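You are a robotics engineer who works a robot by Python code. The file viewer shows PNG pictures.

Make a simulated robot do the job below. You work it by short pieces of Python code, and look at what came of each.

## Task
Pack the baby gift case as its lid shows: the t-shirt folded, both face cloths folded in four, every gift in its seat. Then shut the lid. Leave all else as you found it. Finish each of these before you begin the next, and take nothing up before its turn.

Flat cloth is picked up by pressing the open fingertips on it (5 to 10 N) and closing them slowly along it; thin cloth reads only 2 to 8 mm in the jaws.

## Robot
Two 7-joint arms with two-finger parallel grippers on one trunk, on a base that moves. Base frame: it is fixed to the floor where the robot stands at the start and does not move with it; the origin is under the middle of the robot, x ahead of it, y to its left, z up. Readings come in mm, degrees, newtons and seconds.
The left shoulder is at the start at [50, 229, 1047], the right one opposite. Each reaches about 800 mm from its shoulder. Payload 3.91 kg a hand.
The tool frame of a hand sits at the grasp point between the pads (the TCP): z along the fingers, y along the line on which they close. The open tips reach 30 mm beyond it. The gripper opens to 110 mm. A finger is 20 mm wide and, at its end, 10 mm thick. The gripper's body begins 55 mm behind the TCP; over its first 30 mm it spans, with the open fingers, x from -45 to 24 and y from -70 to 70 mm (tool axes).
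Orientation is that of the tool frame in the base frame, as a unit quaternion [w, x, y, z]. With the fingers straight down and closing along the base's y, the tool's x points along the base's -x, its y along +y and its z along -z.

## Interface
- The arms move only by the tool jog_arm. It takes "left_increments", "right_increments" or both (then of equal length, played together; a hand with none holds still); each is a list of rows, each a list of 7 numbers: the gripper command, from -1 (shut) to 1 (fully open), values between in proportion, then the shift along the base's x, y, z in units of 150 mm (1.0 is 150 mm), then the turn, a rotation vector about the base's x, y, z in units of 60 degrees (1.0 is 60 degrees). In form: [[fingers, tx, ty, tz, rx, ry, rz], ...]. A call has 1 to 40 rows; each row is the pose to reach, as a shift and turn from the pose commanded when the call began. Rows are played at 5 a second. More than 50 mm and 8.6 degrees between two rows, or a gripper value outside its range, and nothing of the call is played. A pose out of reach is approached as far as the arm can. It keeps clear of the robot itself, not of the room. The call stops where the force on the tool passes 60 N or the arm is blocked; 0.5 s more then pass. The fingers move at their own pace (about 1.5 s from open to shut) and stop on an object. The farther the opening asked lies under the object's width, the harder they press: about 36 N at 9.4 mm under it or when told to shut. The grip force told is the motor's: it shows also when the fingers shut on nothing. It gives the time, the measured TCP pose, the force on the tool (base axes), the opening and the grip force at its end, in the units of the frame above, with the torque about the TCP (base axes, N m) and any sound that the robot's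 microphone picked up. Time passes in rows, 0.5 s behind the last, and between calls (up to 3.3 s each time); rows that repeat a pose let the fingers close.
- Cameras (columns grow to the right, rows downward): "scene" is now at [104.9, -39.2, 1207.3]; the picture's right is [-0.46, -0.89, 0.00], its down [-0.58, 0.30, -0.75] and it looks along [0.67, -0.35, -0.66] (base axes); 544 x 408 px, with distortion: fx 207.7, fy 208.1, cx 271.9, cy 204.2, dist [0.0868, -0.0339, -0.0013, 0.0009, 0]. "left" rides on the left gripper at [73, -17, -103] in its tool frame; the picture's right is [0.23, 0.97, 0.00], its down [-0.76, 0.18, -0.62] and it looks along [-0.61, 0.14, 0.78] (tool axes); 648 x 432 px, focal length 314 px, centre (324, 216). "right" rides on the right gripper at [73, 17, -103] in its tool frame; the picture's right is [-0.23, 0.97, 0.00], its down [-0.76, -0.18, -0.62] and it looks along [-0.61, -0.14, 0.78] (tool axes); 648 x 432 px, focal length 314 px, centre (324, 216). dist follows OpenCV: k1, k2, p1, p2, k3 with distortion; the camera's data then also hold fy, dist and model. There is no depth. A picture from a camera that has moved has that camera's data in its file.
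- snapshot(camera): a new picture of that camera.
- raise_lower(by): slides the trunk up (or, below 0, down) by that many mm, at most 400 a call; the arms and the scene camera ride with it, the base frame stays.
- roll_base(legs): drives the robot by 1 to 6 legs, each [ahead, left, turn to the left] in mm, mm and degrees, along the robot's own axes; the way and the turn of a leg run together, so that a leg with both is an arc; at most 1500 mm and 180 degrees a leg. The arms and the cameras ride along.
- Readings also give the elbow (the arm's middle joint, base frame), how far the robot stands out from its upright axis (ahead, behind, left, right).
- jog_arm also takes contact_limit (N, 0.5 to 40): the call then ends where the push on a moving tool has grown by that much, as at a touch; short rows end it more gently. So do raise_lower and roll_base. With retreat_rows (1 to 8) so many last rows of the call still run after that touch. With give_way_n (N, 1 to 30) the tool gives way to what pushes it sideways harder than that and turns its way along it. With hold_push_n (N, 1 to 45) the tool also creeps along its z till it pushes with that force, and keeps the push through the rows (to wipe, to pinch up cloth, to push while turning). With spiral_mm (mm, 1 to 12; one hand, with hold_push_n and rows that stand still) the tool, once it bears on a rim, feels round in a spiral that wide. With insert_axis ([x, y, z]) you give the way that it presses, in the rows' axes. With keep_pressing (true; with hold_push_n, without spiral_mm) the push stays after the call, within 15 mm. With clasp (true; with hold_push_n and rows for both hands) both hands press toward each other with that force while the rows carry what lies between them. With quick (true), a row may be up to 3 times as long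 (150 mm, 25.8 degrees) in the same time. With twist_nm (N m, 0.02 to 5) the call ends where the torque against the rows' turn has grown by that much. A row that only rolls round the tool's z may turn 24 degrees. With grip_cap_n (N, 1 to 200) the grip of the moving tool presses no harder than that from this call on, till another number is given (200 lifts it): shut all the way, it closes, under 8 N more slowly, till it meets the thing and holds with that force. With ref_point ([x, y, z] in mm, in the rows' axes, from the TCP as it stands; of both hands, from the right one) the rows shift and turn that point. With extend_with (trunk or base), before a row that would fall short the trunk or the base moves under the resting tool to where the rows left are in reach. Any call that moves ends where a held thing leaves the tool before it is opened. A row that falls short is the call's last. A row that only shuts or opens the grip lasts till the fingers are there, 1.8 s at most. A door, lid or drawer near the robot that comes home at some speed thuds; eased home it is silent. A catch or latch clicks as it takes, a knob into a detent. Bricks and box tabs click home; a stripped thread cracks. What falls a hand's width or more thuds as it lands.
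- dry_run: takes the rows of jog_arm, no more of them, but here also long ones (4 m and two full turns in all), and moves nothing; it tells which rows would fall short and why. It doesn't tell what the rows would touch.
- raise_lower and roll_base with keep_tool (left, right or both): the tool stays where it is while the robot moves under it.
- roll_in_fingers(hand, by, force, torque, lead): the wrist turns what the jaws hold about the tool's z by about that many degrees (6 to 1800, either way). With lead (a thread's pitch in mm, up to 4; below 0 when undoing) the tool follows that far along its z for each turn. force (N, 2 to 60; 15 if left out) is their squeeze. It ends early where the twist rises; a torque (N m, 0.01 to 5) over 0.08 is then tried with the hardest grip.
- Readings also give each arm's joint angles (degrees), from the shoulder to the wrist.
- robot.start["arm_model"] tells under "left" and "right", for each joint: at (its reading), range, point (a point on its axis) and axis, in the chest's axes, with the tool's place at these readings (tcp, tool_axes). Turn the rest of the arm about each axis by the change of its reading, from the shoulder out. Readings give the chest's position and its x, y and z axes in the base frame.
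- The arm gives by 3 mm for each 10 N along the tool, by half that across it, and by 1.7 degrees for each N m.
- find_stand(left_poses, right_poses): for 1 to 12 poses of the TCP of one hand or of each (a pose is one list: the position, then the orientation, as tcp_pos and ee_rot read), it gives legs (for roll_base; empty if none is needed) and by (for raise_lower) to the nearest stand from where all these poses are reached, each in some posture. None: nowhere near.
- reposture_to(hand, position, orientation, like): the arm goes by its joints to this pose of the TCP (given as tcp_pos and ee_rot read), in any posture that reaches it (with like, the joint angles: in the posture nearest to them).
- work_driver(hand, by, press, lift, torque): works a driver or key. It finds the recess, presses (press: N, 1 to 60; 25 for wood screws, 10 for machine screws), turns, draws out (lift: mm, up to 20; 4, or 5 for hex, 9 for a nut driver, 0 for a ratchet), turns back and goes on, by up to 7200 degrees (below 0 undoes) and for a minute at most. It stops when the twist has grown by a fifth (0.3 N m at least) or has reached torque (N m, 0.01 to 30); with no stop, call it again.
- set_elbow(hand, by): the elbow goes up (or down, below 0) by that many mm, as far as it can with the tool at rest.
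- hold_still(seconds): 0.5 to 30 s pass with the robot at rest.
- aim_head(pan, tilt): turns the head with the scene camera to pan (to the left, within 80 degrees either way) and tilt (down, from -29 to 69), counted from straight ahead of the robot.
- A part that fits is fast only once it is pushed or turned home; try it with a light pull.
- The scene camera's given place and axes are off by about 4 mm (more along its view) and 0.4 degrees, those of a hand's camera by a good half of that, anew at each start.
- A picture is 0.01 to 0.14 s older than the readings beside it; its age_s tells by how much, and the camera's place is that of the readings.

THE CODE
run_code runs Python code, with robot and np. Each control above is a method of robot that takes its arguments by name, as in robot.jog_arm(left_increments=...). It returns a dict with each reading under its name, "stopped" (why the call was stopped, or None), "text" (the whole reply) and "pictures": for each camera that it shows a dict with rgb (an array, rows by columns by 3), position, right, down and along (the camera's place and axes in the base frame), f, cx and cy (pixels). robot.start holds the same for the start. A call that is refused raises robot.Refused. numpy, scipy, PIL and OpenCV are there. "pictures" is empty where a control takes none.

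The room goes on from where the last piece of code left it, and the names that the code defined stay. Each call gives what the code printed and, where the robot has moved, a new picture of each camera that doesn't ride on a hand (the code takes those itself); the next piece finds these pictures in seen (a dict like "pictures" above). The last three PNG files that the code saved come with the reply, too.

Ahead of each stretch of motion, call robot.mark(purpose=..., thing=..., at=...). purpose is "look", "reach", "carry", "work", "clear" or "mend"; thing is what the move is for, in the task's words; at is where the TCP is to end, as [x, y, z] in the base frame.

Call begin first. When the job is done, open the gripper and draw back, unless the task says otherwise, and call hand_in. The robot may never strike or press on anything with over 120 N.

Request:
begin()

```text
The code runs in /workdir/runs/start0.
t: 0.0
left_tcp_pos: [350.3, -1.2, 1056.6]
left_ee_rot: [-0.002, 0.001, 1.0, 0.001]
left_force: [0.0, 0.0, 0.0]
left_wrist_torque: [0.0, 0.0, 0.0]
left_opening: 110.0
left_finger_force: 0.0
left_joint angles: [119.8, 15.6, -85.8, 98.6, -59.4, 97.2, -94.1]
left_elbow: [313.1, 292.8, 1199.2]
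right_tcp_pos: [311.4, -270.2, 1058.2]
right_ee_rot: [0.004, 0.0, 1.0, 0.003]
right_force: [0.0, 0.0, 0.0]
right_wrist_torque: [0.0, 0.0, 0.0]
right_opening: 110.0
right_finger_force: 0.0
right_joint angles: [-7.5, 125.1, 35.8, 121.9, -47.4, 90.2, -134.2]
right_elbow: [90.8, -476.0, 1231.0]
trunk travel left (down, up): [-267.0, 236.0]
robot x, y, heading: [-0.3, -0.8, 0.1]
stands out: [400.0, 300.0, 350.0, 550.0]
chest position: [0.0, -0.0, 1047.3]
chest axes: [[1.0, 0.0, 0.0], [0.0, 1.0, 0.0], [0.0, 0.0, 1.0]]
head pan, tilt: [-27.4, 41.2]
at 0 s; pictures: scene
```

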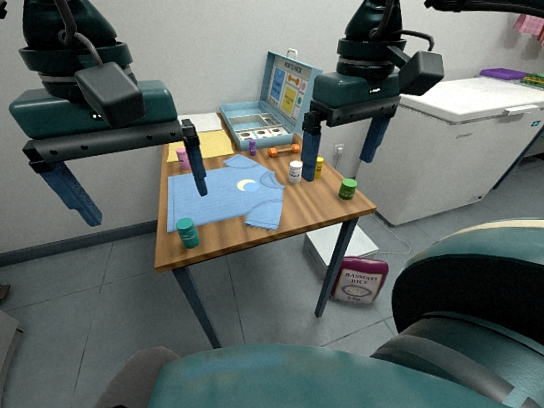

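```python
import numpy as np, cv2
from PIL import Image
print(robot.start.keys())
print(robot.start['arm_model'])
def save(pic,name,scale=1,crop=None):
    im=Image.fromarray(pic['rgb'])
    if crop: im=im.crop(crop)
    if scale!=1: im=im.resize((int(im.width*scale),int(im.height*scale)),Image.LANCZOS)
    im.save(name)
pics={}
for c in ['scene','left','right']:
    r=robot.snapshot(camera=c)
    pics[c]=r['pictures'][c]
    print({k:v for k,v in pics[c].items() if k!='rgb'})
save(pics['scene'],'s.png',4,(130,30,400,290))
save(pics['left'],'l.png',2)
save(pics['right'],'r.png',2)
```

```text
dict_keys(['stopped', 'text', 't', 'left_tcp_pos', 'left_ee_rot', 'left_force', 'left_wrist_torque', 'left_opening', 'left_finger_force', 'left_joint angles', 'left_elbow', 'right_tcp_pos', 'right_ee_rot', 'right_force', 'right_wrist_torque', 'right_opening', 'right_finger_force', 'right_joint angles', 'right_elbow', 'trunk travel left (down, up)', 'robot x, y, heading', 'stands out', 'chest position', 'chest axes', 'head pan, tilt', 'pictures', 'arm_model'])
{'left': {'at': [119.76, 15.6, -85.78, 98.57, -59.37, 97.17, -94.13], 'range': [[-66.0, 170.0], [-23.0, 147.0], [-147.0, 147.0], [2.0, 144.0], [-164.0, 164.0], [-115.0, 115.0], [-172.0, 172.0]], 'point': [[50.0, 164.6, 0.0], [50.0, 229.0, 0.0], [127.8, 254.0, 44.5], [313.1, 293.1, 152.1], [336.9, 200.6, 174.0], [351.1, -1.4, 199.2], [350.9, -1.3, 144.2]], 'axis': [[0.0, -1.0, 0.0], [-0.4963, 0.0, 0.8681], [-0.8362, -0.2689, -0.4781], [0.5122, -0.0708, -0.856], [-0.0695, 0.9899, -0.1235], [0.9976, 0.0695, -0.0041], [0.0042, -0.0011, 1.0]], 'slides': [False, False, False, False, False, False, False], 'tcp': [350.3, -1.2, 9.2], 'tool_axes': [[-1.0, 0.0026, 0.0042], [0.0026, 1.0, 0.001], [-0.0042, 0.0011, -1.0]]}, 'right': {'at':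 [-7.54, 125.06, 35.79, 121.92, -47.43, 90.16, -134.15], 'range': [[-66.0, 170.0], [-23.0, 147.0], [-147.0, 147.0], [2.0, 144.0], [-164.0, 164.0], [-115.0, 115.0], [-172.0, 172.0]], 'point': [[50.0, -164.6, 0.0], [50.0, -229.0, 0.0], [57.0, -305.1, 53.0], [90.7, -476.0, 183.9], [168.0, -417.4, 198.5], [309.9, -271.0, 200.9], [310.4, -270.7, 145.9]], 'axis': [[0.0, -1.0, 0.0], [-0.9913, 0.0, 0.1313], [0.0754, -0.8185, 0.5695], [-0.4927, 0.4659, 0.735], [0.696, 0.718, 0.0113], [-0.718, 0.696, -0.0021], [0.0074, 0.0046, -1.0]], 'slides': [False, False, False, False, False, False, False], 'tcp': [311.4, -270.1, 10.9], 'tool_axes': [[-1.0, -0.0008, -0.0074], [-0.0008, 1.0, 0.0046], [0.0074, 0.0046, -1.0]]}}
{'position': array([ 104.9,  -39.2, 1207.3]), 'right': array([-0.4603, -0.8878,  0.    ]), 'down': array([-0.5849,  0.3032, -0.7523]), 'along': array([ 0.6679, -0.3463, -0.6588]), 'f': 207.7, 'cx': 271.9, 'cy': 204.2, 'fy': 208.1, 'dist': array([ 0.0868, -0.0339, -0.0013,  0.0009,  0.    ]), 'model': 'radial', 'age_s': 0.08}
{'position': array([ 277.5,  -17.8, 1159.8]), 'right': array([-2.254e-01,  9.742e-01,  6.000e-04]), 'down': array([0.7634, 0.1762, 0.6214]), 'along': array([ 0.6053,  0.1405, -0.7835]), 'f': 314.5, 'cx': 324.0, 'cy': 216.0, 'age_s': 0.084}
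{'position': array([ 238.4, -253.7, 1160.5]), 'right': array([0.2257, 0.9742, 0.0058]), 'down': array([ 0.7561, -0.179 ,  0.6295]), 'along': array([ 0.6142, -0.1377, -0.777 ]), 'f': 314.5, 'cx': 324.0, 'cy': 216.0, 'age_s': 0.08}
at 0 s; pictures: s.png, l.png, r.png
```

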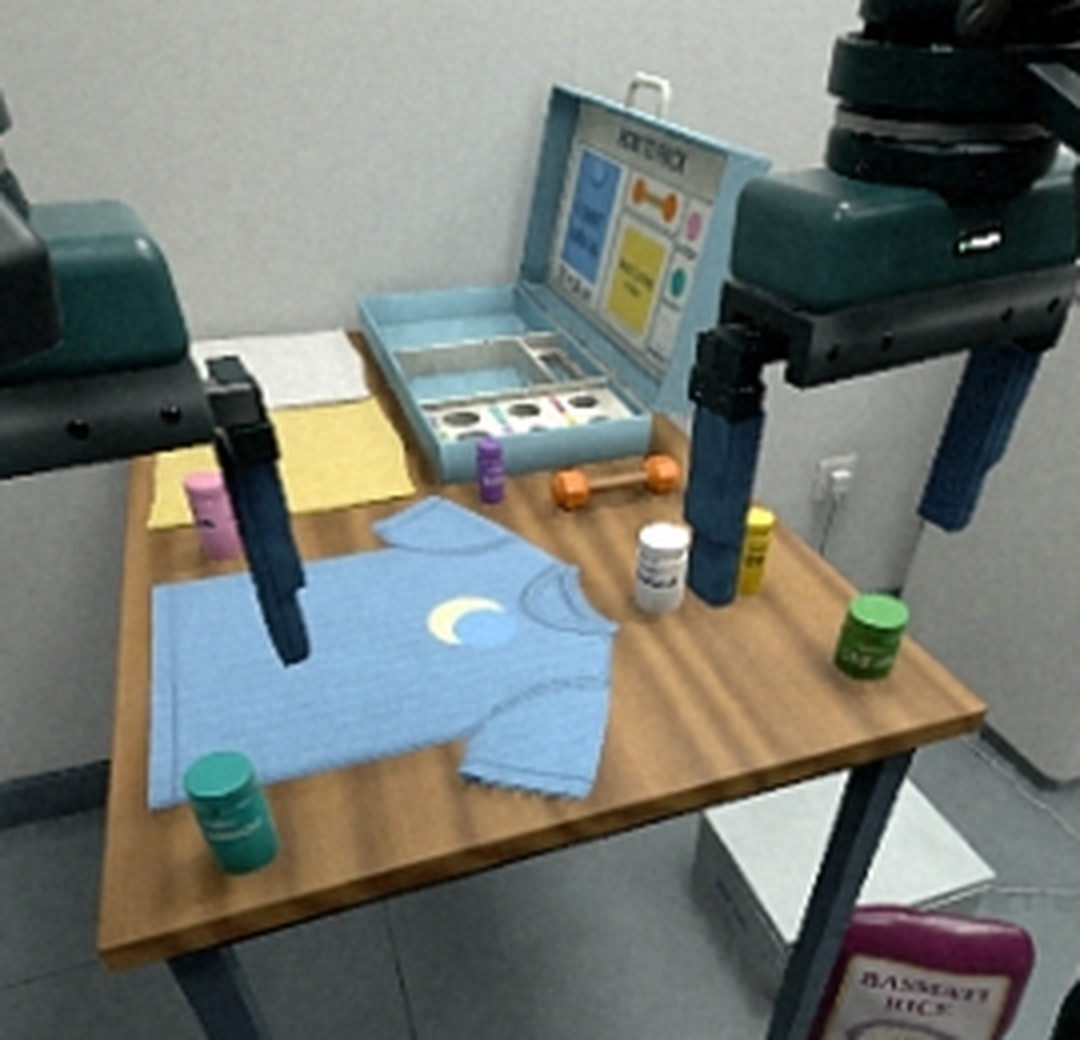

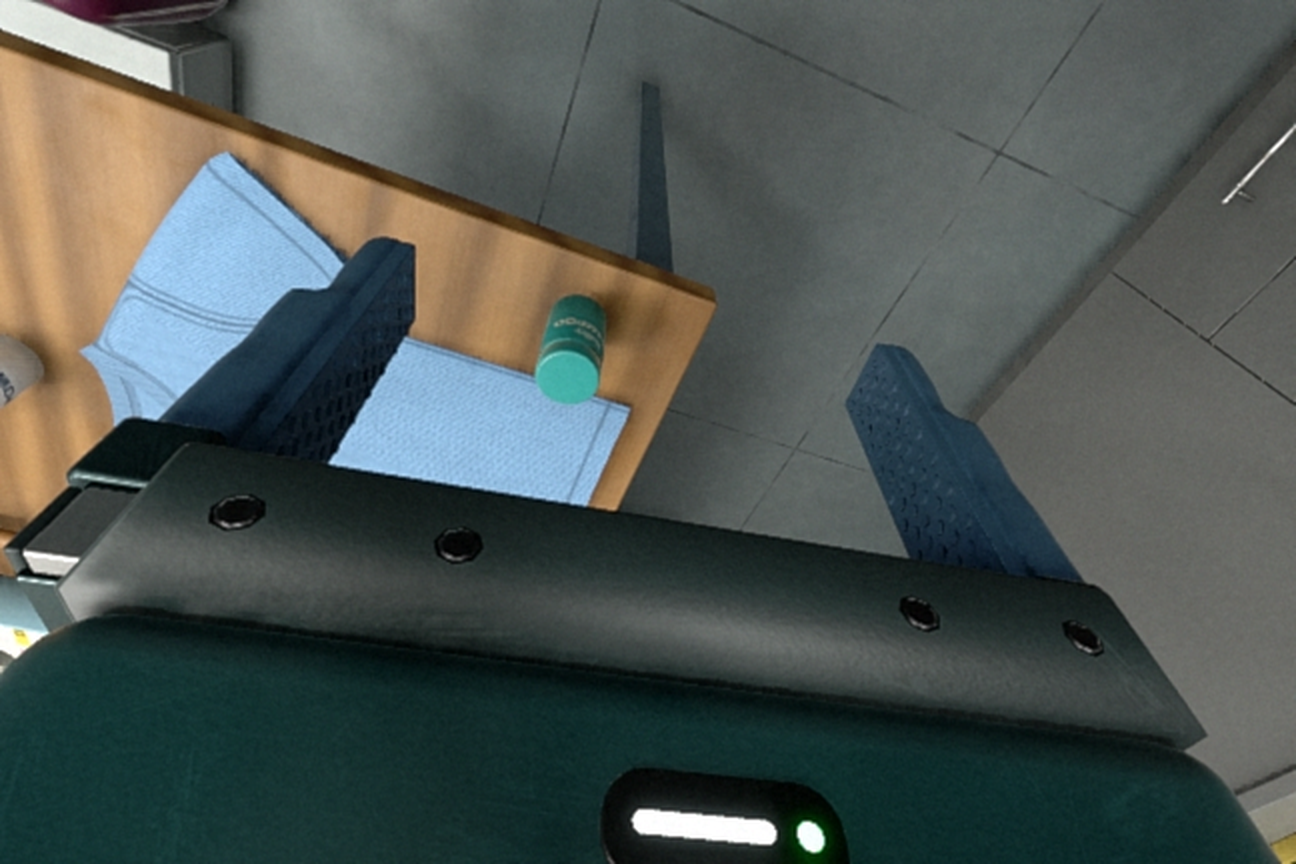

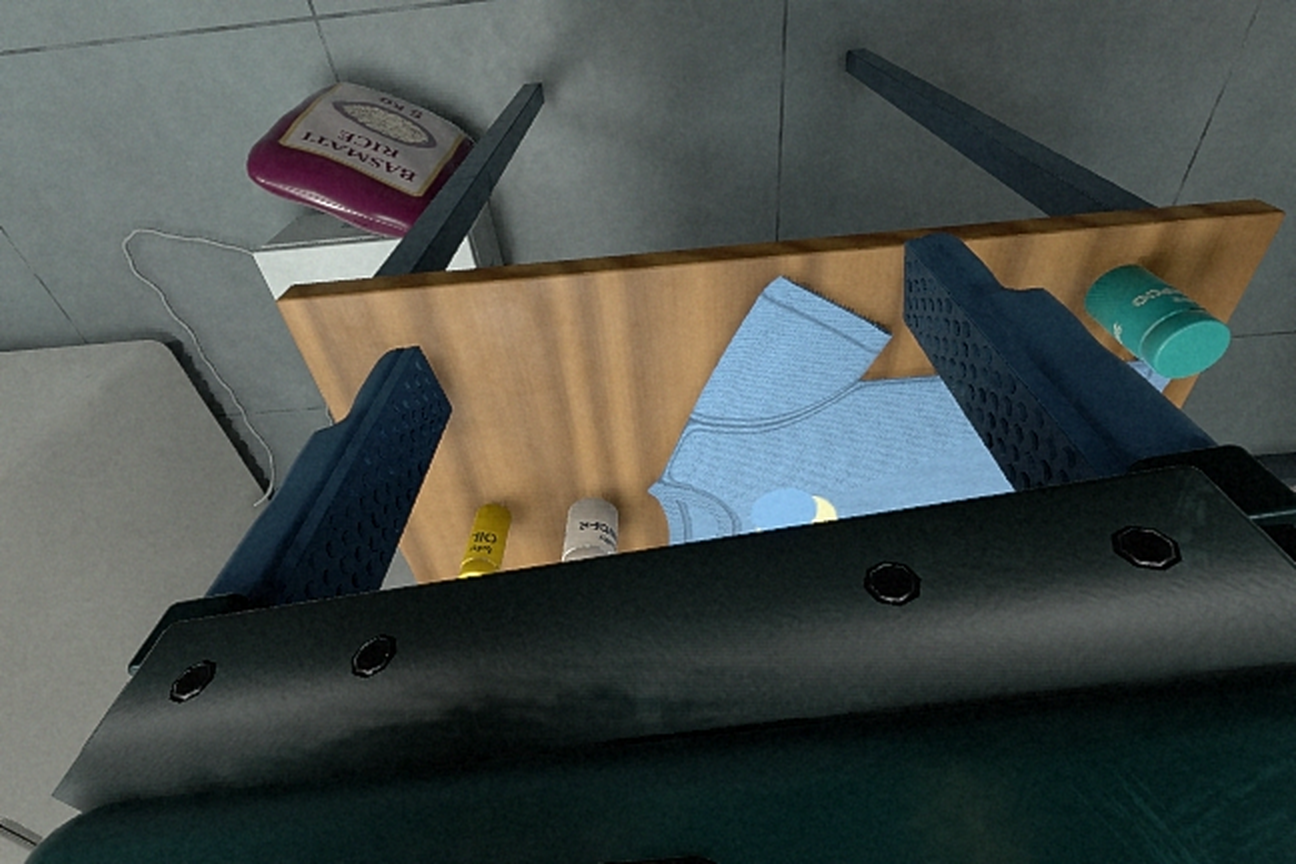

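```python
from scipy.spatial.transform import Rotation as Rot, Slerp
def Kof(p):
    return np.array([[p['f'],0,p['cx']],[0,p.get('fy',p['f']),p['cy']],[0,0,1.]])
def Rof(p):
    R=np.stack([p['right'],p['down'],p['along']],1).astype(float)
    u,s,vt=np.linalg.svd(R); return u@vt
def ray(p,uv):
    uv=np.array(uv,float).reshape(-1,1,2)
    d=p.get('dist',None)
    if d is None: d=np.zeros(5)
    n=cv2.undistortPointsIter(uv,Kof(p),np.array(d,float),None,None,(cv2.TERM_CRITERIA_COUNT|cv2.TERM_CRITERIA_EPS,50,1e-9)).reshape(-1,2)
    v=np.c_[n,np.ones(len(n))]@Rof(p).T
    v/=np.linalg.norm(v,axis=1)[:,None]
    return v if len(v)>1 else v[0]
def onz(p,uv,z):
    v=ray(p,uv); o=np.array(p['position'],float)
    if v.ndim==1: return o+v*(z-o[2])/v[2]
    return o+v*((z-o[2])/v[:,2])[:,None]
def proj(p,P):
    P=np.array(P,float).reshape(-1,3)
    Q=(P-p['position'])@Rof(p)
    d=p.get('dist',None)
    if d is None: d=np.zeros(5)
    uv,_=cv2.projectPoints(Q,np.zeros(3),np.zeros(3),Kof(p),np.array(d,float))
    uv=uv.reshape(-1,2)
    return uv if len(uv)>1 else uv[0]
def tri(obs):
    A=np.zeros((3,3));b=np.zeros(3)
    for p,uv in obs:
        v=ray(p,uv);M=np.eye(3)-np.outer(v,v);A+=M;b+=M@p['position']
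    X=np.linalg.solve(A,b)
    return X,[np.round(proj(p,X)-uv,1) for p,uv in obs]
def ortho(p,z,xr,yr,res=1.0,interp=cv2.INTER_CUBIC):
    # top view: up = +x, left = +y
    xs=np.arange(xr[1],xr[0],-res); ys=np.arange(yr[1],yr[0],-res)
    X,Y=np.meshgrid(xs,ys,indexing='ij')
    P=np.stack([X,Y,np.full_like(X,z)],-1).reshape(-1,3).astype(float)
    Q=(P-p['position'])@Rof(p)
    x=Q[:,0]/Q[:,2];y=Q[:,1]/Q[:,2]
    d=p.get('dist',None)
    if d is not None:
        k1,k2,p1,p2,k3=d; r2=x*x+y*y; f=1+k1*r2+k2*r2*r2+k3*r2**3
        x,y=x*f+2*p1*x*y+p2*(r2+2*x*x), y*f+p1*(r2+2*y*y)+2*p2*x*y
        x[r2>3.2]=1e3
    K=Kof(p); u=K[0,0]*x+K[0,2]; v=K[1,1]*y+K[1,2]
    u[Q[:,2]<=0]=-10
    return cv2.remap(p['rgb'],u.reshape(X.shape).astype(np.float32),v.reshape(X.shape).astype(np.float32),interp)
def grid(img,xr,yr,res=1.0,step=50):
    img=img.copy(); ov=img.copy()
    for x in np.arange(np.ceil(xr[0]/step)*step,xr[1],step):
        r=int(round((xr[1]-x)/res)); cv2.line(ov,(0,r),(img.shape[1],r),(255,0,0),1)
    for y in np.arange(np.ceil(yr[0]/step)*step,yr[1],step):
        c=int(round((yr[1]-y)/res)); cv2.line(ov,(c,0),(c,img.shape[0]),(255,0,0),1)
    img=cv2.addWeighted(ov,0.35,img,0.65,0)
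    for x in np.arange(np.ceil(xr[0]/step)*step,xr[1],step):
        r=int(round((xr[1]-x)/res)); cv2.putText(img,str(int(x)),(2,r-2),0,0.4,(255,255,0),1)
    for y in np.arange(np.ceil(yr[0]/step)*step,yr[1],step):
        c=int(round((yr[1]-y)/res)); cv2.putText(img,str(int(y)),(c+2,12),0,0.4,(255,255,0),1)
    return img
def topv(p,z,xr,yr,name,res=1.0,step=50):
    Image.fromarray(grid(ortho(p,z,xr,yr,res),xr,yr,res,step)).save(name)
S,L,Rr=pics['scene'],pics['left'],pics['right']
def s4(u,v): return (130+(u+.5)/4-.5,30+(v+.5)/4-.5)
def h2(u,v): return ((u+.5)/2-.5,(v+.5)/2-.5)
print('corner near left',tri([(S,s4(101,951)),(L,h2(716,302)),(Rr,h2(1284,211))]))
print('corner near right',tri([(S,s4(986,708)),(Rr,h2(277,299))]))
print('sleeve',tri([(S,s4(589,797)),(L,h2(226,153)),(Rr,h2(781,277))]))
print('neck',tri([(S,s4(617,628)),(L,h2(81,351)),(Rr,h2(648,490))]))
print('hem',tri([(S,s4(149,808)),(L,h2(630,406))]))
print('teal top',tri([(S,s4(220,775)),(L,h2(567,375)),(Rr,h2(1192,347))]))
```

```text
corner near left (array([437.81310246,  62.32824702, 815.0624093 ]), [array([ 0.6, -0.4]), array([0.9, 0.7]), array([-0.1, -0.8])])
corner near right (array([ 367.73877837, -517.86420095,  799.52677657]), [array([1.4, 0.3]), array([3. , 1.6])])
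sleeve (array([ 414.37639865, -212.43343666,  813.62513225]), [array([-0.5,  0.1]), array([-1.2,  0.3]), array([-0.4, -0.6])])
neck (array([ 570.615023  , -327.90098574,  806.6127439 ]), [array([ 0.9, -0.5]), array([1.6, 2.2]), array([ 0.7, -1.9])])
hem (array([511.93430539,  25.76783758, 832.20827858]), [array([ 0.6, -0.2]), array([1. , 0.1])])
teal top (array([465.73076572, -17.79360335, 881.97255324]), [array([ 0.3, -0.3]), array([0.4, 1.3]), array([-0.1, -1.6])])
at 0 s; pictures: none, as the robot has not moved
```

```python
def avg(cam,n=6):
    ps=[robot.snapshot(camera=cam)['pictures'][cam] for i in range(n)]
    p=dict(ps[-1]); p['rgb']=np.mean([q['rgb'].astype(float) for q in ps],0).round().astype(np.uint8)
    return p
S=avg('scene',8)
print(robot.snapshot(camera='scene')['text'])
topv(S,812,(300,1700),(-800,300),'top.png',1.2,100)
save(S,'s.png',8,(215,40,335,170))
save(S,'s2.png',2)
```

```text
taken
at 0 s; pictures: top.png, s.png, s2.png
```

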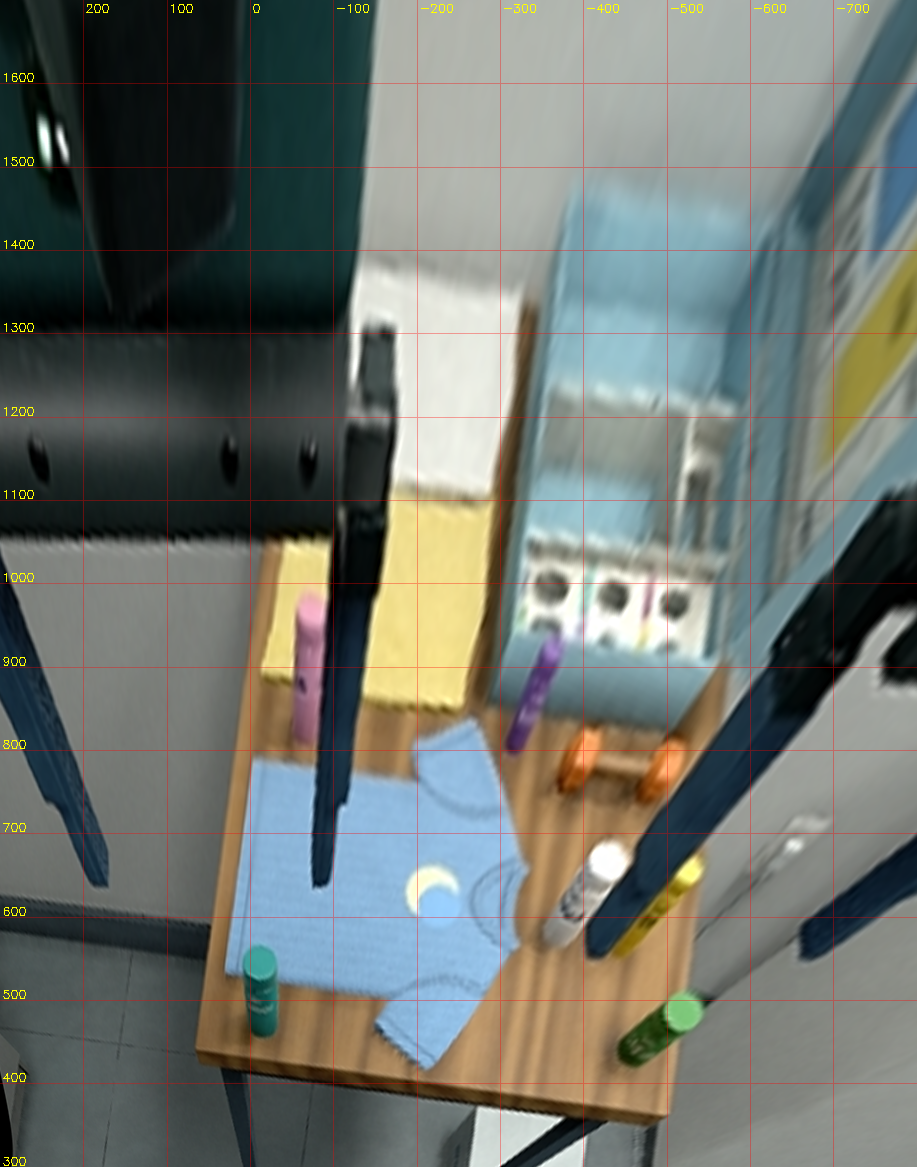

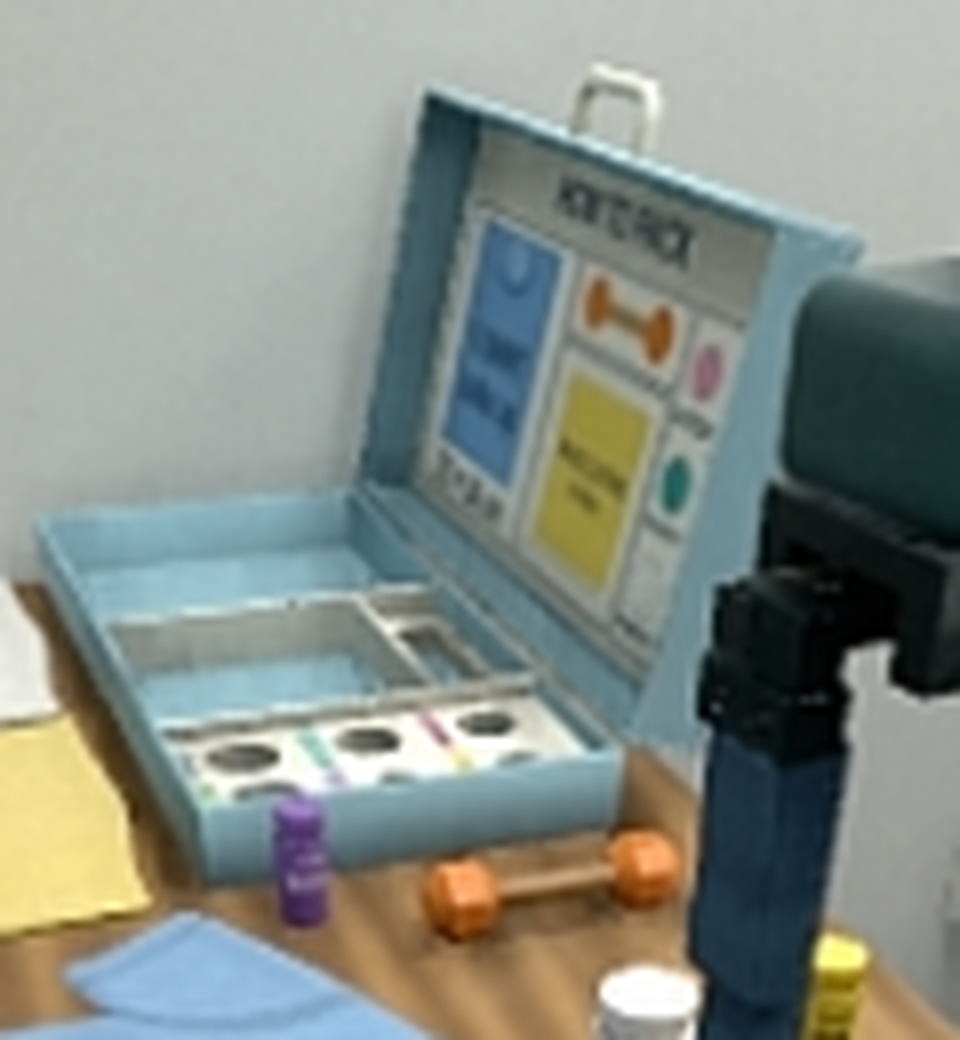

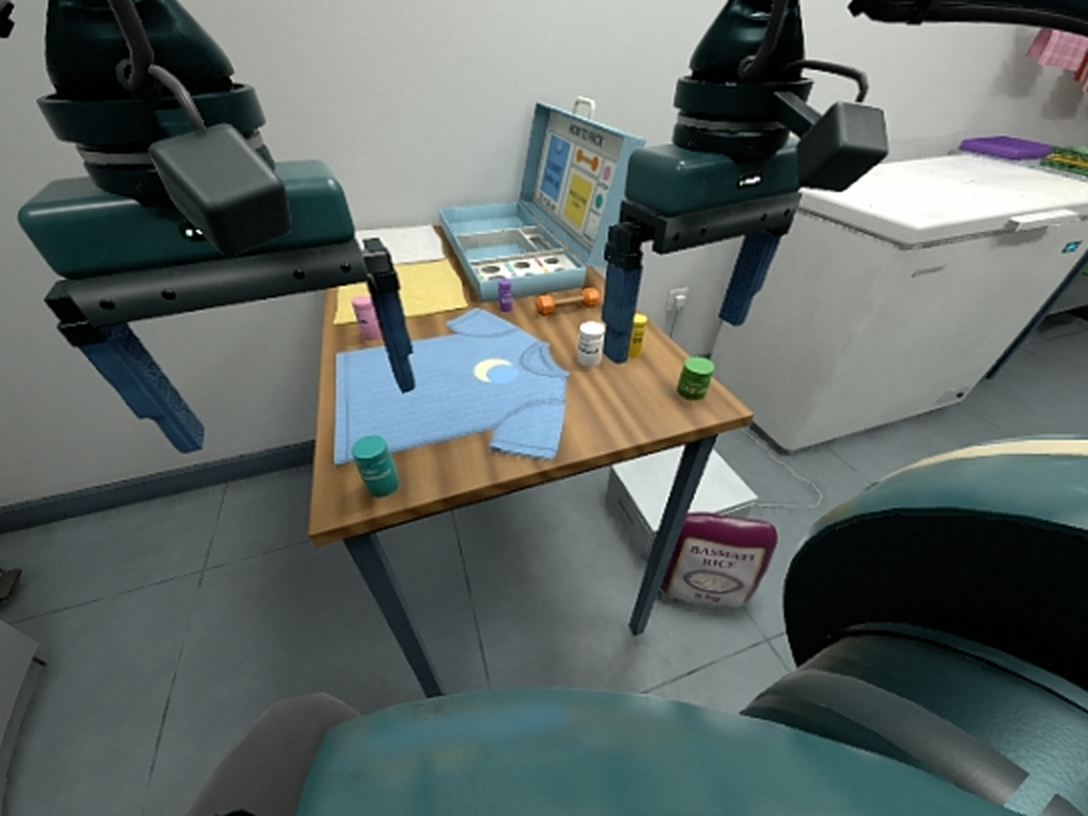

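```python
robot.mark(purpose='look',thing='floor beside the table',at=[350,-1,1057])
r=robot.aim_head(pan=40,tilt=38)
print(r['text'])
S2=avg('scene',4)
save(S2,'s2.png',2)
topv(S2,0,(-600,2200),(-800,2000),'top.png',3,200)
```

```text
t: 1.8
left_tcp_pos: [350.3, -1.2, 1056.6]
left_ee_rot: [-0.002, 0.002, 1.0, 0.001]
left_force: [-0.1, -0.1, 0.1]
left_wrist_torque: [0.01, -0.01, 0.0]
left_opening: 110.0
left_finger_force: 0.1
left_joint angles: [119.8, 15.6, -85.8, 98.6, -59.4, 97.2, -94.1]
left_elbow: [313.1, 292.8, 1199.2]
right_tcp_pos: [311.4, -270.2, 1058.2]
right_ee_rot: [0.004, 0.0, 1.0, 0.003]
right_force: [0.0, -0.1, 0.1]
right_wrist_torque: [0.01, 0.0, 0.0]
right_opening: 110.0
right_finger_force: 0.3
right_joint angles: [-7.5, 125.1, 35.8, 121.9, -47.4, 90.2, -134.2]
right_elbow: [90.8, -476.0, 1231.0]
trunk travel left (down, up): [-267.0, 236.0]
robot x, y, heading: [-0.3, -0.8, 0.1]
stands out: [400.0, 300.0, 350.0, 550.0]
chest position: [0.0, -0.0, 1047.3]
chest axes: [[1.0, 0.0, 0.0], [0.0, 1.0, 0.0], [0.0, 0.0, 1.0]]
head pan, tilt: [40.1, 38.0]
at 2 s; pictures: scene, s2.png, top.png
```

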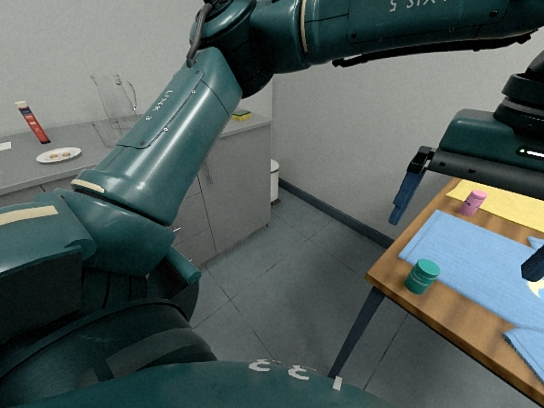

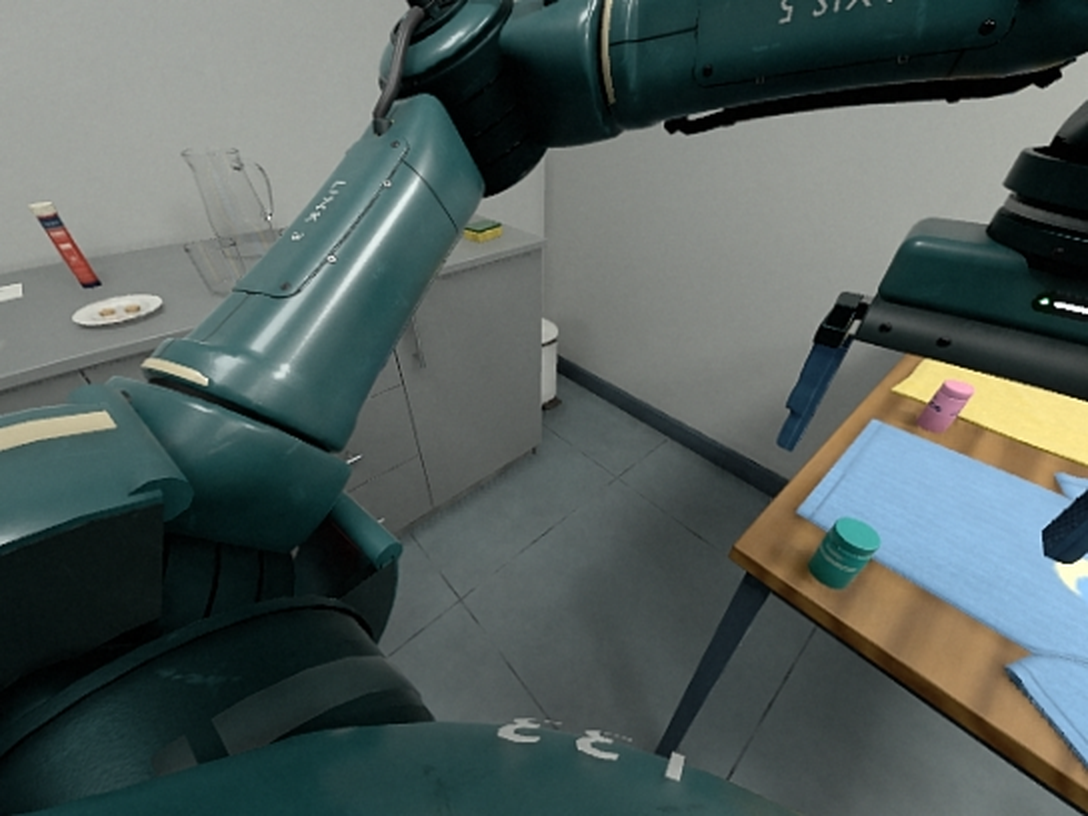

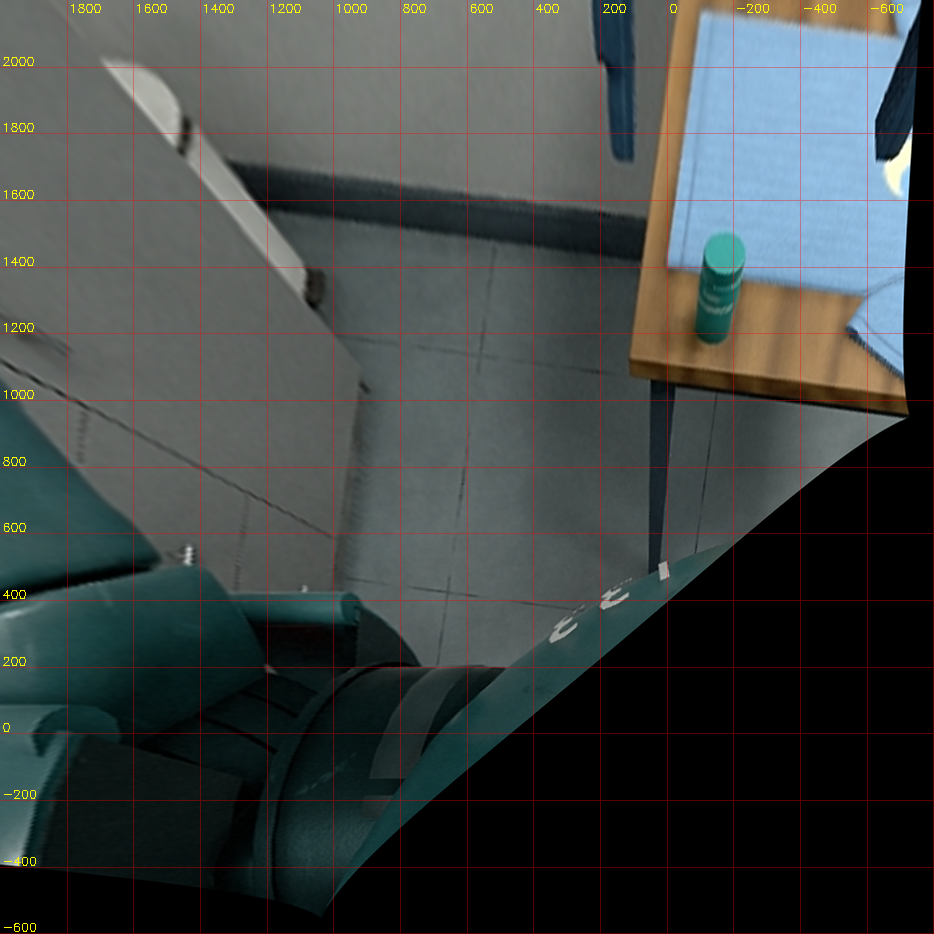

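```python
def q2R(q): return Rot.from_quat([q[1],q[2],q[3],q[0]])
def R2q(R): 
    q=R.as_quat(); return [float(q[3]),float(q[0]),float(q[1]),float(q[2])]
RD=Rot.from_euler('y',180,degrees=True)
def down(yaw): return Rot.from_euler('z',yaw,degrees=True)*RD
for P in [[[1050,-420,880]],[[1200,-430,860]],[[900,-480,900]],[[1200,-430,860],[900,-480,900],[1000,-520,880]]]:
    for h in ['left','right']:
        try:
            r=robot.find_stand(**{h+'_poses':[list(p)+R2q(down(-97)) for p in P]})
            print(h,P,r['text'])
        except robot.Refused as e: print('ref',e)
```

```text
left [[1050, -420, 880]] legs: [[900.0, 150.0, 0.0], [0.0, 0.0, -90.0]]
by: 0.0
right [[1050, -420, 880]] legs: [[750.0, 225.0, 0.0]]
by: 0.0
left [[1200, -430, 860]] legs: [[900.0, 150.0, 0.0], [0.0, 0.0, -90.0]]
by: 0.0
right [[1200, -430, 860]] legs: [[900.0, 225.0, 0.0]]
by: 0.0
left [[900, -480, 900]] legs: [[150.0, -225.0, 0.0], [0.0, 0.0, -90.0]]
by: 0.0
right [[900, -480, 900]] legs: [[750.0, 225.0, 0.0]]
by: 0.0
left [[1200, -430, 860], [900, -480, 900], [1000, -520, 880]] legs: None
by: None
right [[1200, -430, 860], [900, -480, 900], [1000, -520, 880]] legs: [[900.0, 225.0, 0.0]]
by: 0.0
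at 2 s; pictures: scene
```

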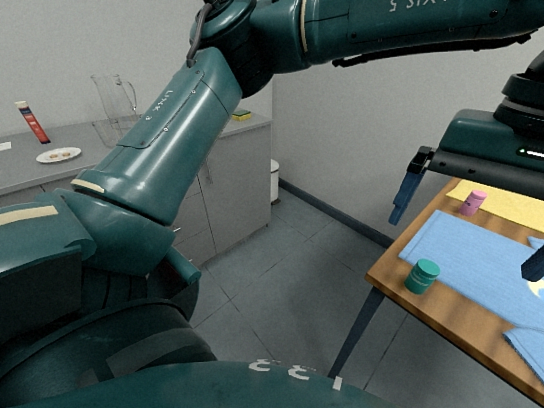

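```python
robot.mark(purpose='reach',thing='t-shirt (stand at the front of the table)',at=[640,100,1057])
r=robot.aim_head(pan=0,tilt=42)
r=robot.roll_base(legs=[[-20,430,-48]])
print(r['text'])
S3=avg('scene',4); L3=avg('left',2); R3=avg('right',2)
save(S3,'s2.png',2)
```

```text
t: 7.6
left_tcp_pos: [385.5, 128.4, 1056.4]
left_ee_rot: [-0.001, 0.407, 0.913, 0.002]
left_force: [0.1, -0.2, 0.2]
left_wrist_torque: [0.03, 0.02, 0.0]
left_opening: 110.0
left_finger_force: 0.0
left_joint angles: [119.8, 15.6, -85.8, 98.6, -59.4, 97.2, -94.1]
left_elbow: [579.3, 353.0, 1199.1]
right_tcp_pos: [159.6, -22.6, 1058.0]
right_ee_rot: [0.004, 0.406, 0.914, 0.001]
right_force: [-0.1, 0.0, -0.1]
right_wrist_torque: [0.0, 0.0, 0.0]
right_opening: 110.0
right_finger_force: 0.1
right_joint angles: [-7.5, 125.1, 35.8, 121.9, -47.4, 90.2, -134.1]
right_elbow: [-141.0, 4.3, 1230.9]
trunk travel left (down, up): [-267.0, 236.0]
robot x, y, heading: [150.6, 385.8, -48.0]
stands out: [400.0, 300.0, 350.0, 550.0]
chest position: [151.8, 389.5, 1047.3]
chest axes: [[0.6696, -0.7427, 0.0], [0.7427, 0.6696, 0.0003], [-0.0002, -0.0002, 1.0]]
head pan, tilt: [0.1, 41.9]
at 8 s; pictures: scene, s2.png
```

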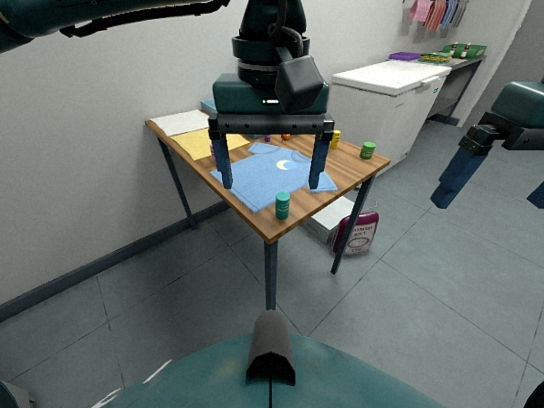

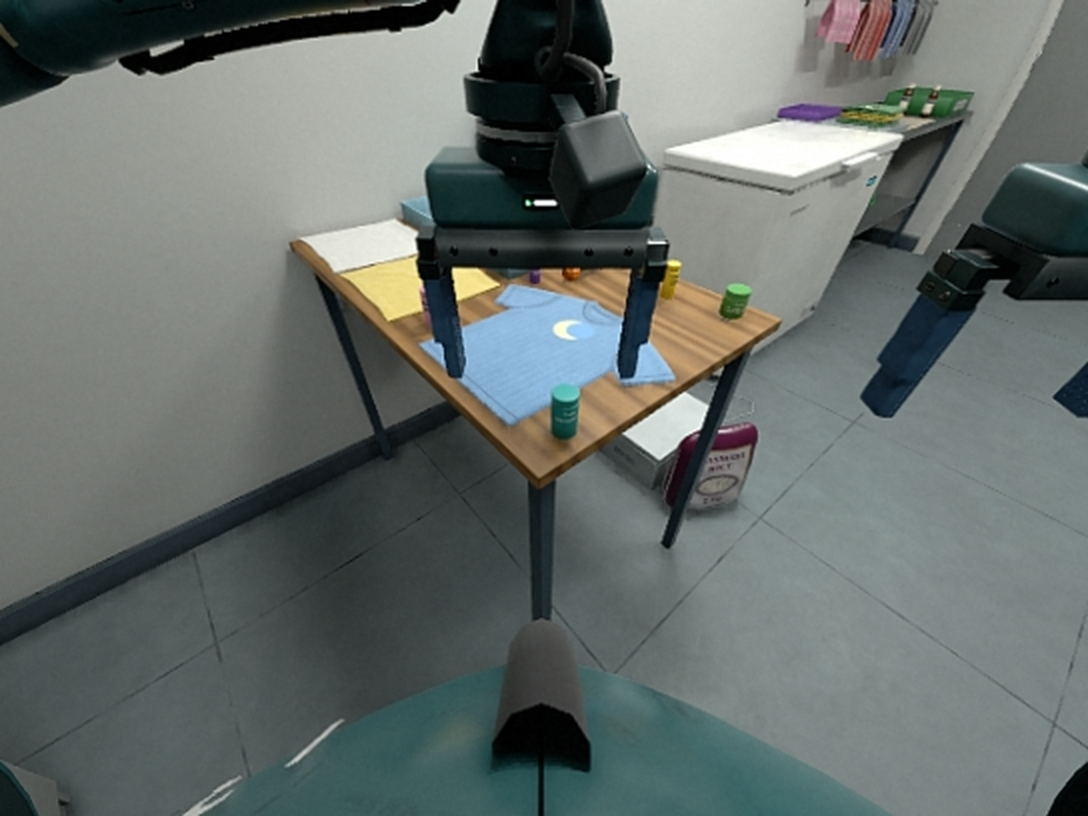

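```python
print(tri([(S,s4(101,951)),(S2,h2(729,556)),(S3,h2(540,481)),(L,h2(716,302)),(Rr,h2(1284,211))]))
print(tri([(S,s4(986,708)),(S3,h2(782,321))]))
print(tri([(S,s4(149,808)),(S2,h2(796,513)),(S3,h2(511,426)),(L,h2(630,406))]))
print(tri([(S,s4(589,797)),(S3,h2(675,379)),(L,h2(226,153)),(Rr,h2(781,277))]))
for z in (805,812,820):
    print(z,onz(S3,[h2(540,481),h2(782,321),h2(290,243)],z).round())
print('legs',onz(S3,[h2(388,459),h2(666,548)],0).round(), 'wall',onz(S3,[h2(0,646),h2(440,424)],0).round())
save(L3,'l.png',1.5);save(R3,'r.png',1.5)
topv(S3,812,(300,1500),(-700,200),'top.png',1.2,100)
```

```text
(array([444.63340627,  70.23096409, 798.96095024]), [array([-1. ,  2.9]), array([ 4.1, -3.1]), array([0.9, 0.5]), array([4.3, 0.9]), array([-5.8, -1.5])])
(array([ 372.99616282, -521.77545274,  792.05993571]), [array([0.1, 0.7]), array([-0.2, -0.5])])
(array([536.06533008,  32.01220789, 804.8999037 ]), [array([0.2, 1.5]), array([2.5, 0.4]), array([0.3, 0.6]), array([2.2, 3. ])])
(array([ 419.1787852 , -213.59455335,  806.96739958]), [array([-1. ,  0.5]), array([1.4, 0. ]), array([1.8, 2.9]), array([-1.9,  0.8])])
805 [[ 444.   74.  805.]
 [ 367. -493.  805.]
 [1394.  -57.  805.]]
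812 [[ 440.   78.  812.]
 [ 364. -479.  812.]
 [1373.  -51.  812.]]
820 [[ 436.   83.  820.]
 [ 362. -463.  820.]
 [1350.  -44.  820.]]
legs [[1378.  -82.    0.]
 [ 410. -463.    0.]] wall [[1559.  942.    0.]
 [1387. -330.    0.]]
at 8 s; pictures: l.png, r.png, top.png
```

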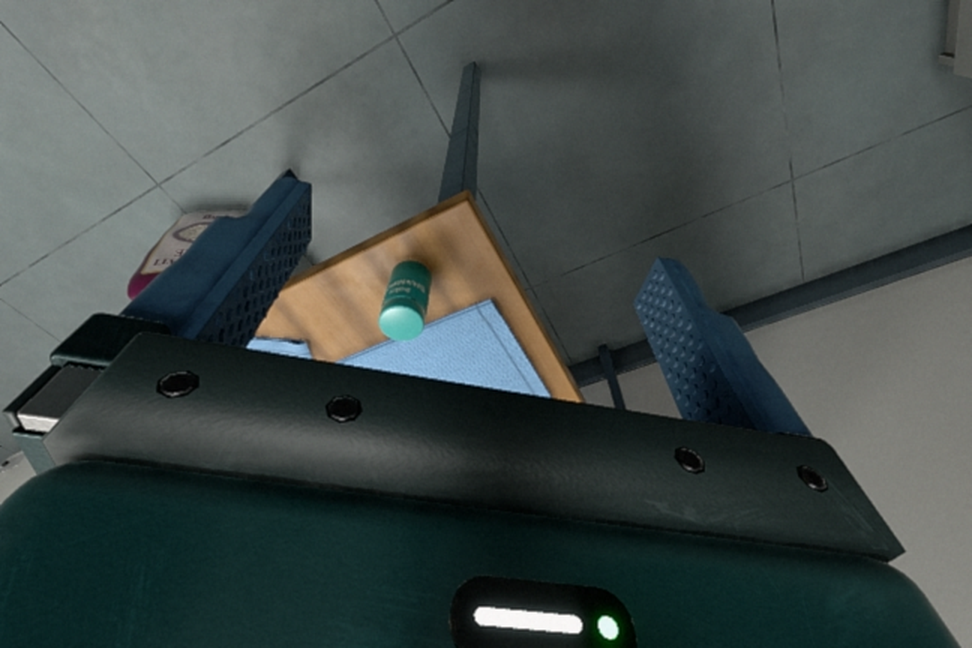

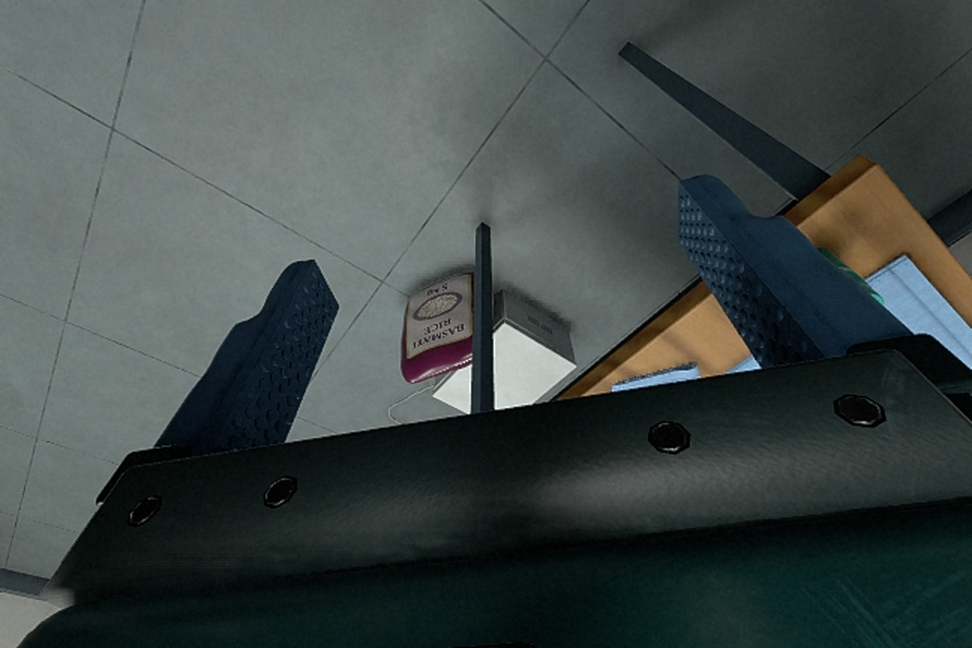

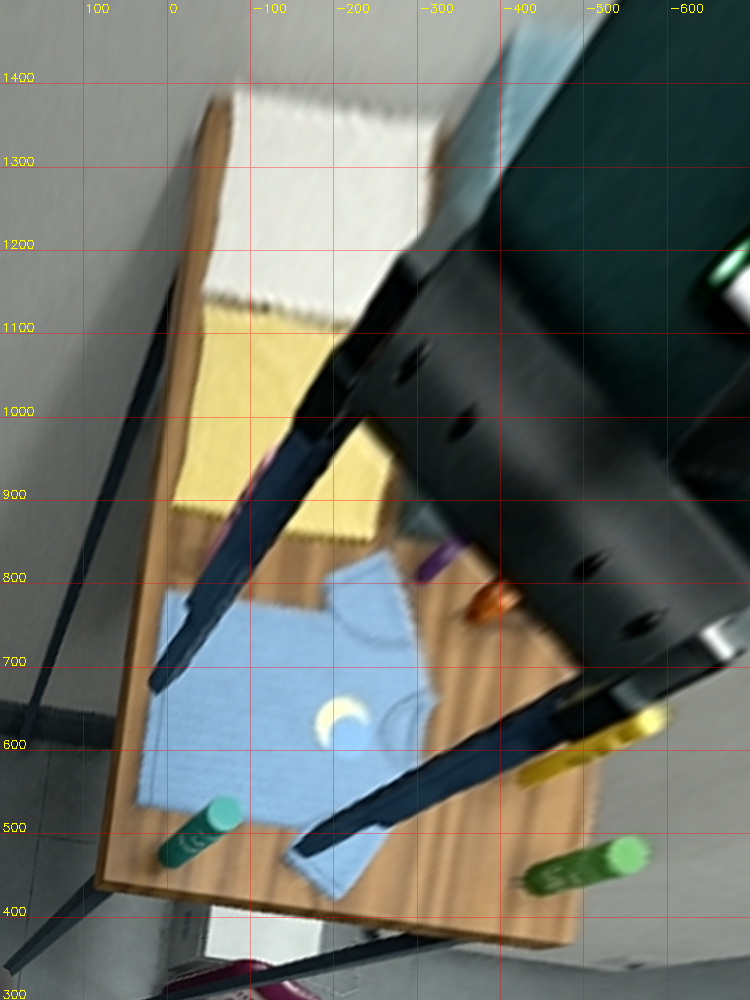

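```python
TH=-97.6; O=np.array([445,70,0.])
RT=Rot.from_euler('z',TH,degrees=True)
def T2B(P): return RT.apply(np.array(P,float))+O
def B2T(P): return RT.inv().apply(np.array(P,float)-O)
def leg_to(cur,tgt):
    x,y,h=cur; X,Y,H=tgt
    th=np.radians(H-h); d=Rot.from_euler('z',-h,degrees=True).apply([X-x,Y-y,0])[:2]
    if abs(th)<1e-4: return [float(d[0]),float(d[1]),float(H-h)]
    V=np.array([[np.sin(th),-(1-np.cos(th))],[1-np.cos(th),np.sin(th)]])/th
    a=np.linalg.solve(V,d); return [float(a[0]),float(a[1]),float(H-h)]
def standT(x,y,dh=0):
    p=T2B([x,y,0]); return (p[0],p[1],TH+dh)
cur=r['robot x, y, heading']
a=standT(-410,110); b=standT(-300,380)
legs=[leg_to(cur,a),leg_to(a,b)]; print(legs)
r=robot.roll_base(legs=legs)
print(r['text'])
S4=avg('scene',4); L4=avg('left',2); R4=avg('right',2)
save(S4,'s2.png',2)
```

```text
[[64.68530191043861, 474.35394182420487, -49.599999999999994], [110.00000000000003, 270.0000000000001, 0.0]]
t: 15.0
left_tcp_pos: [814.5, -26.0, 1056.4]
left_ee_rot: [-0.001, 0.754, 0.657, 0.002]
left_force: [0.0, 0.2, -0.1]
left_wrist_torque: [-0.03, 0.0, 0.0]
left_opening: 110.0
left_finger_force: 0.1
left_joint angles: [119.7, 15.6, -85.8, 98.6, -59.4, 97.2, -94.1]
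left_elbow: [1110.9, -29.0, 1199.0]
right_tcp_pos: [553.5, 48.6, 1058.0]
right_ee_rot: [0.004, 0.753, 0.658, -0.001]
right_force: [-0.2, 0.1, -0.2]
right_wrist_torque: [0.0, -0.02, 0.0]
right_opening: 110.0
right_finger_force: 0.0
right_joint angles: [-7.6, 125.1, 35.8, 121.9, -47.4, 90.2, -134.2]
right_elbow: [379.1, 294.9, 1231.0]
trunk travel left (down, up): [-267.0, 236.0]
robot x, y, heading: [861.7, 320.6, -97.7]
stands out: [400.0, 300.0, 350.0, 550.0]
chest position: [863.1, 320.6, 1047.2]
chest axes: [[-0.1348, -0.9909, 0.0], [0.9909, -0.1348, 0.0003], [-0.0003, 0.0, 1.0]]
head pan, tilt: [0.1, 41.9]
at 15 s; pictures: scene, s2.png
```

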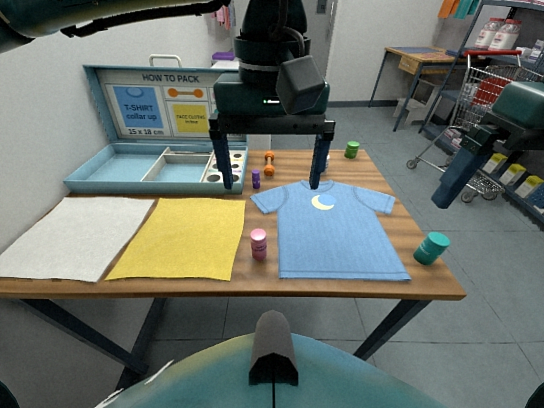

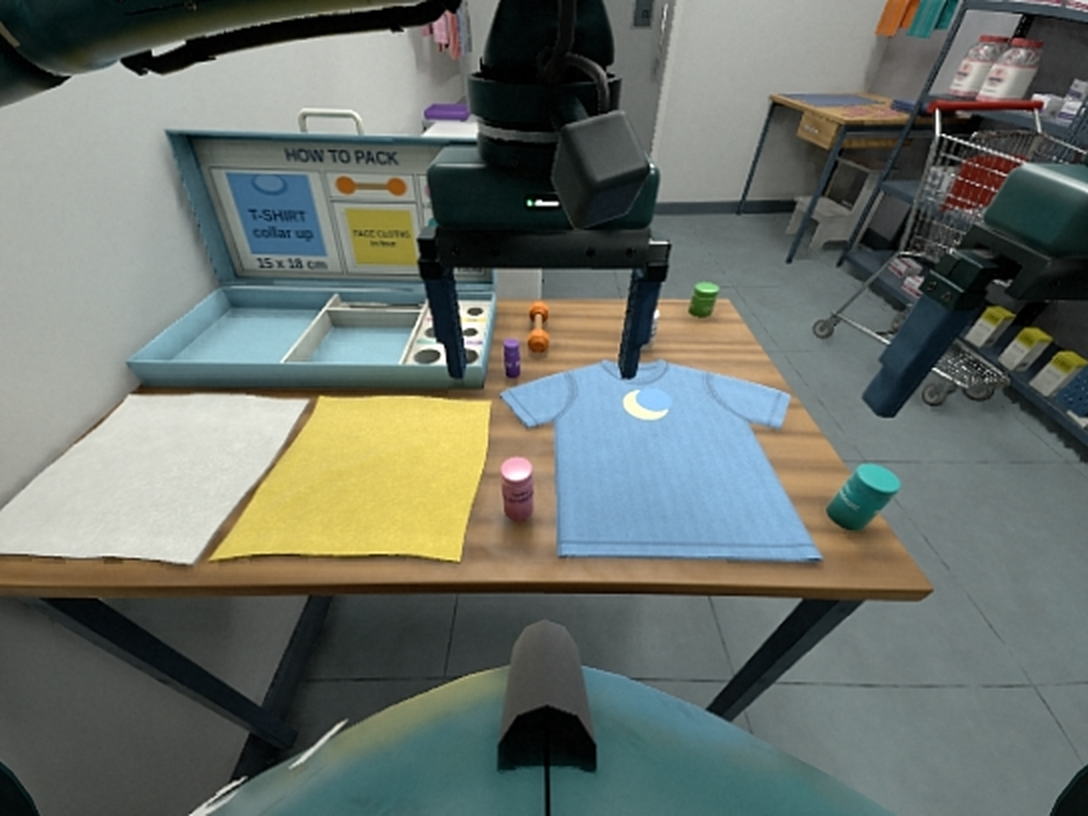

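```python
def picT(p):
    q=dict(p); q['position']=B2T(p['position'])
    for k in ('right','down','along'): q[k]=RT.inv().apply(p[k])
    return q
S4=avg('scene',10)
s4T=picT(S4); l4T=picT(L4); r4T=picT(R4)
topv(s4T,800,(-50,650),(-50,1050),'top.png',1.0,50)
save(S4,'s.png',6,(55,45,265,205))
im=np.hstack([np.rot90(L4['rgb'],2),np.rot90(R4['rgb'],2)]); Image.fromarray(im).save('lr.png')
```

```text
at 15 s; pictures: top.png, s.png, lr.png
```

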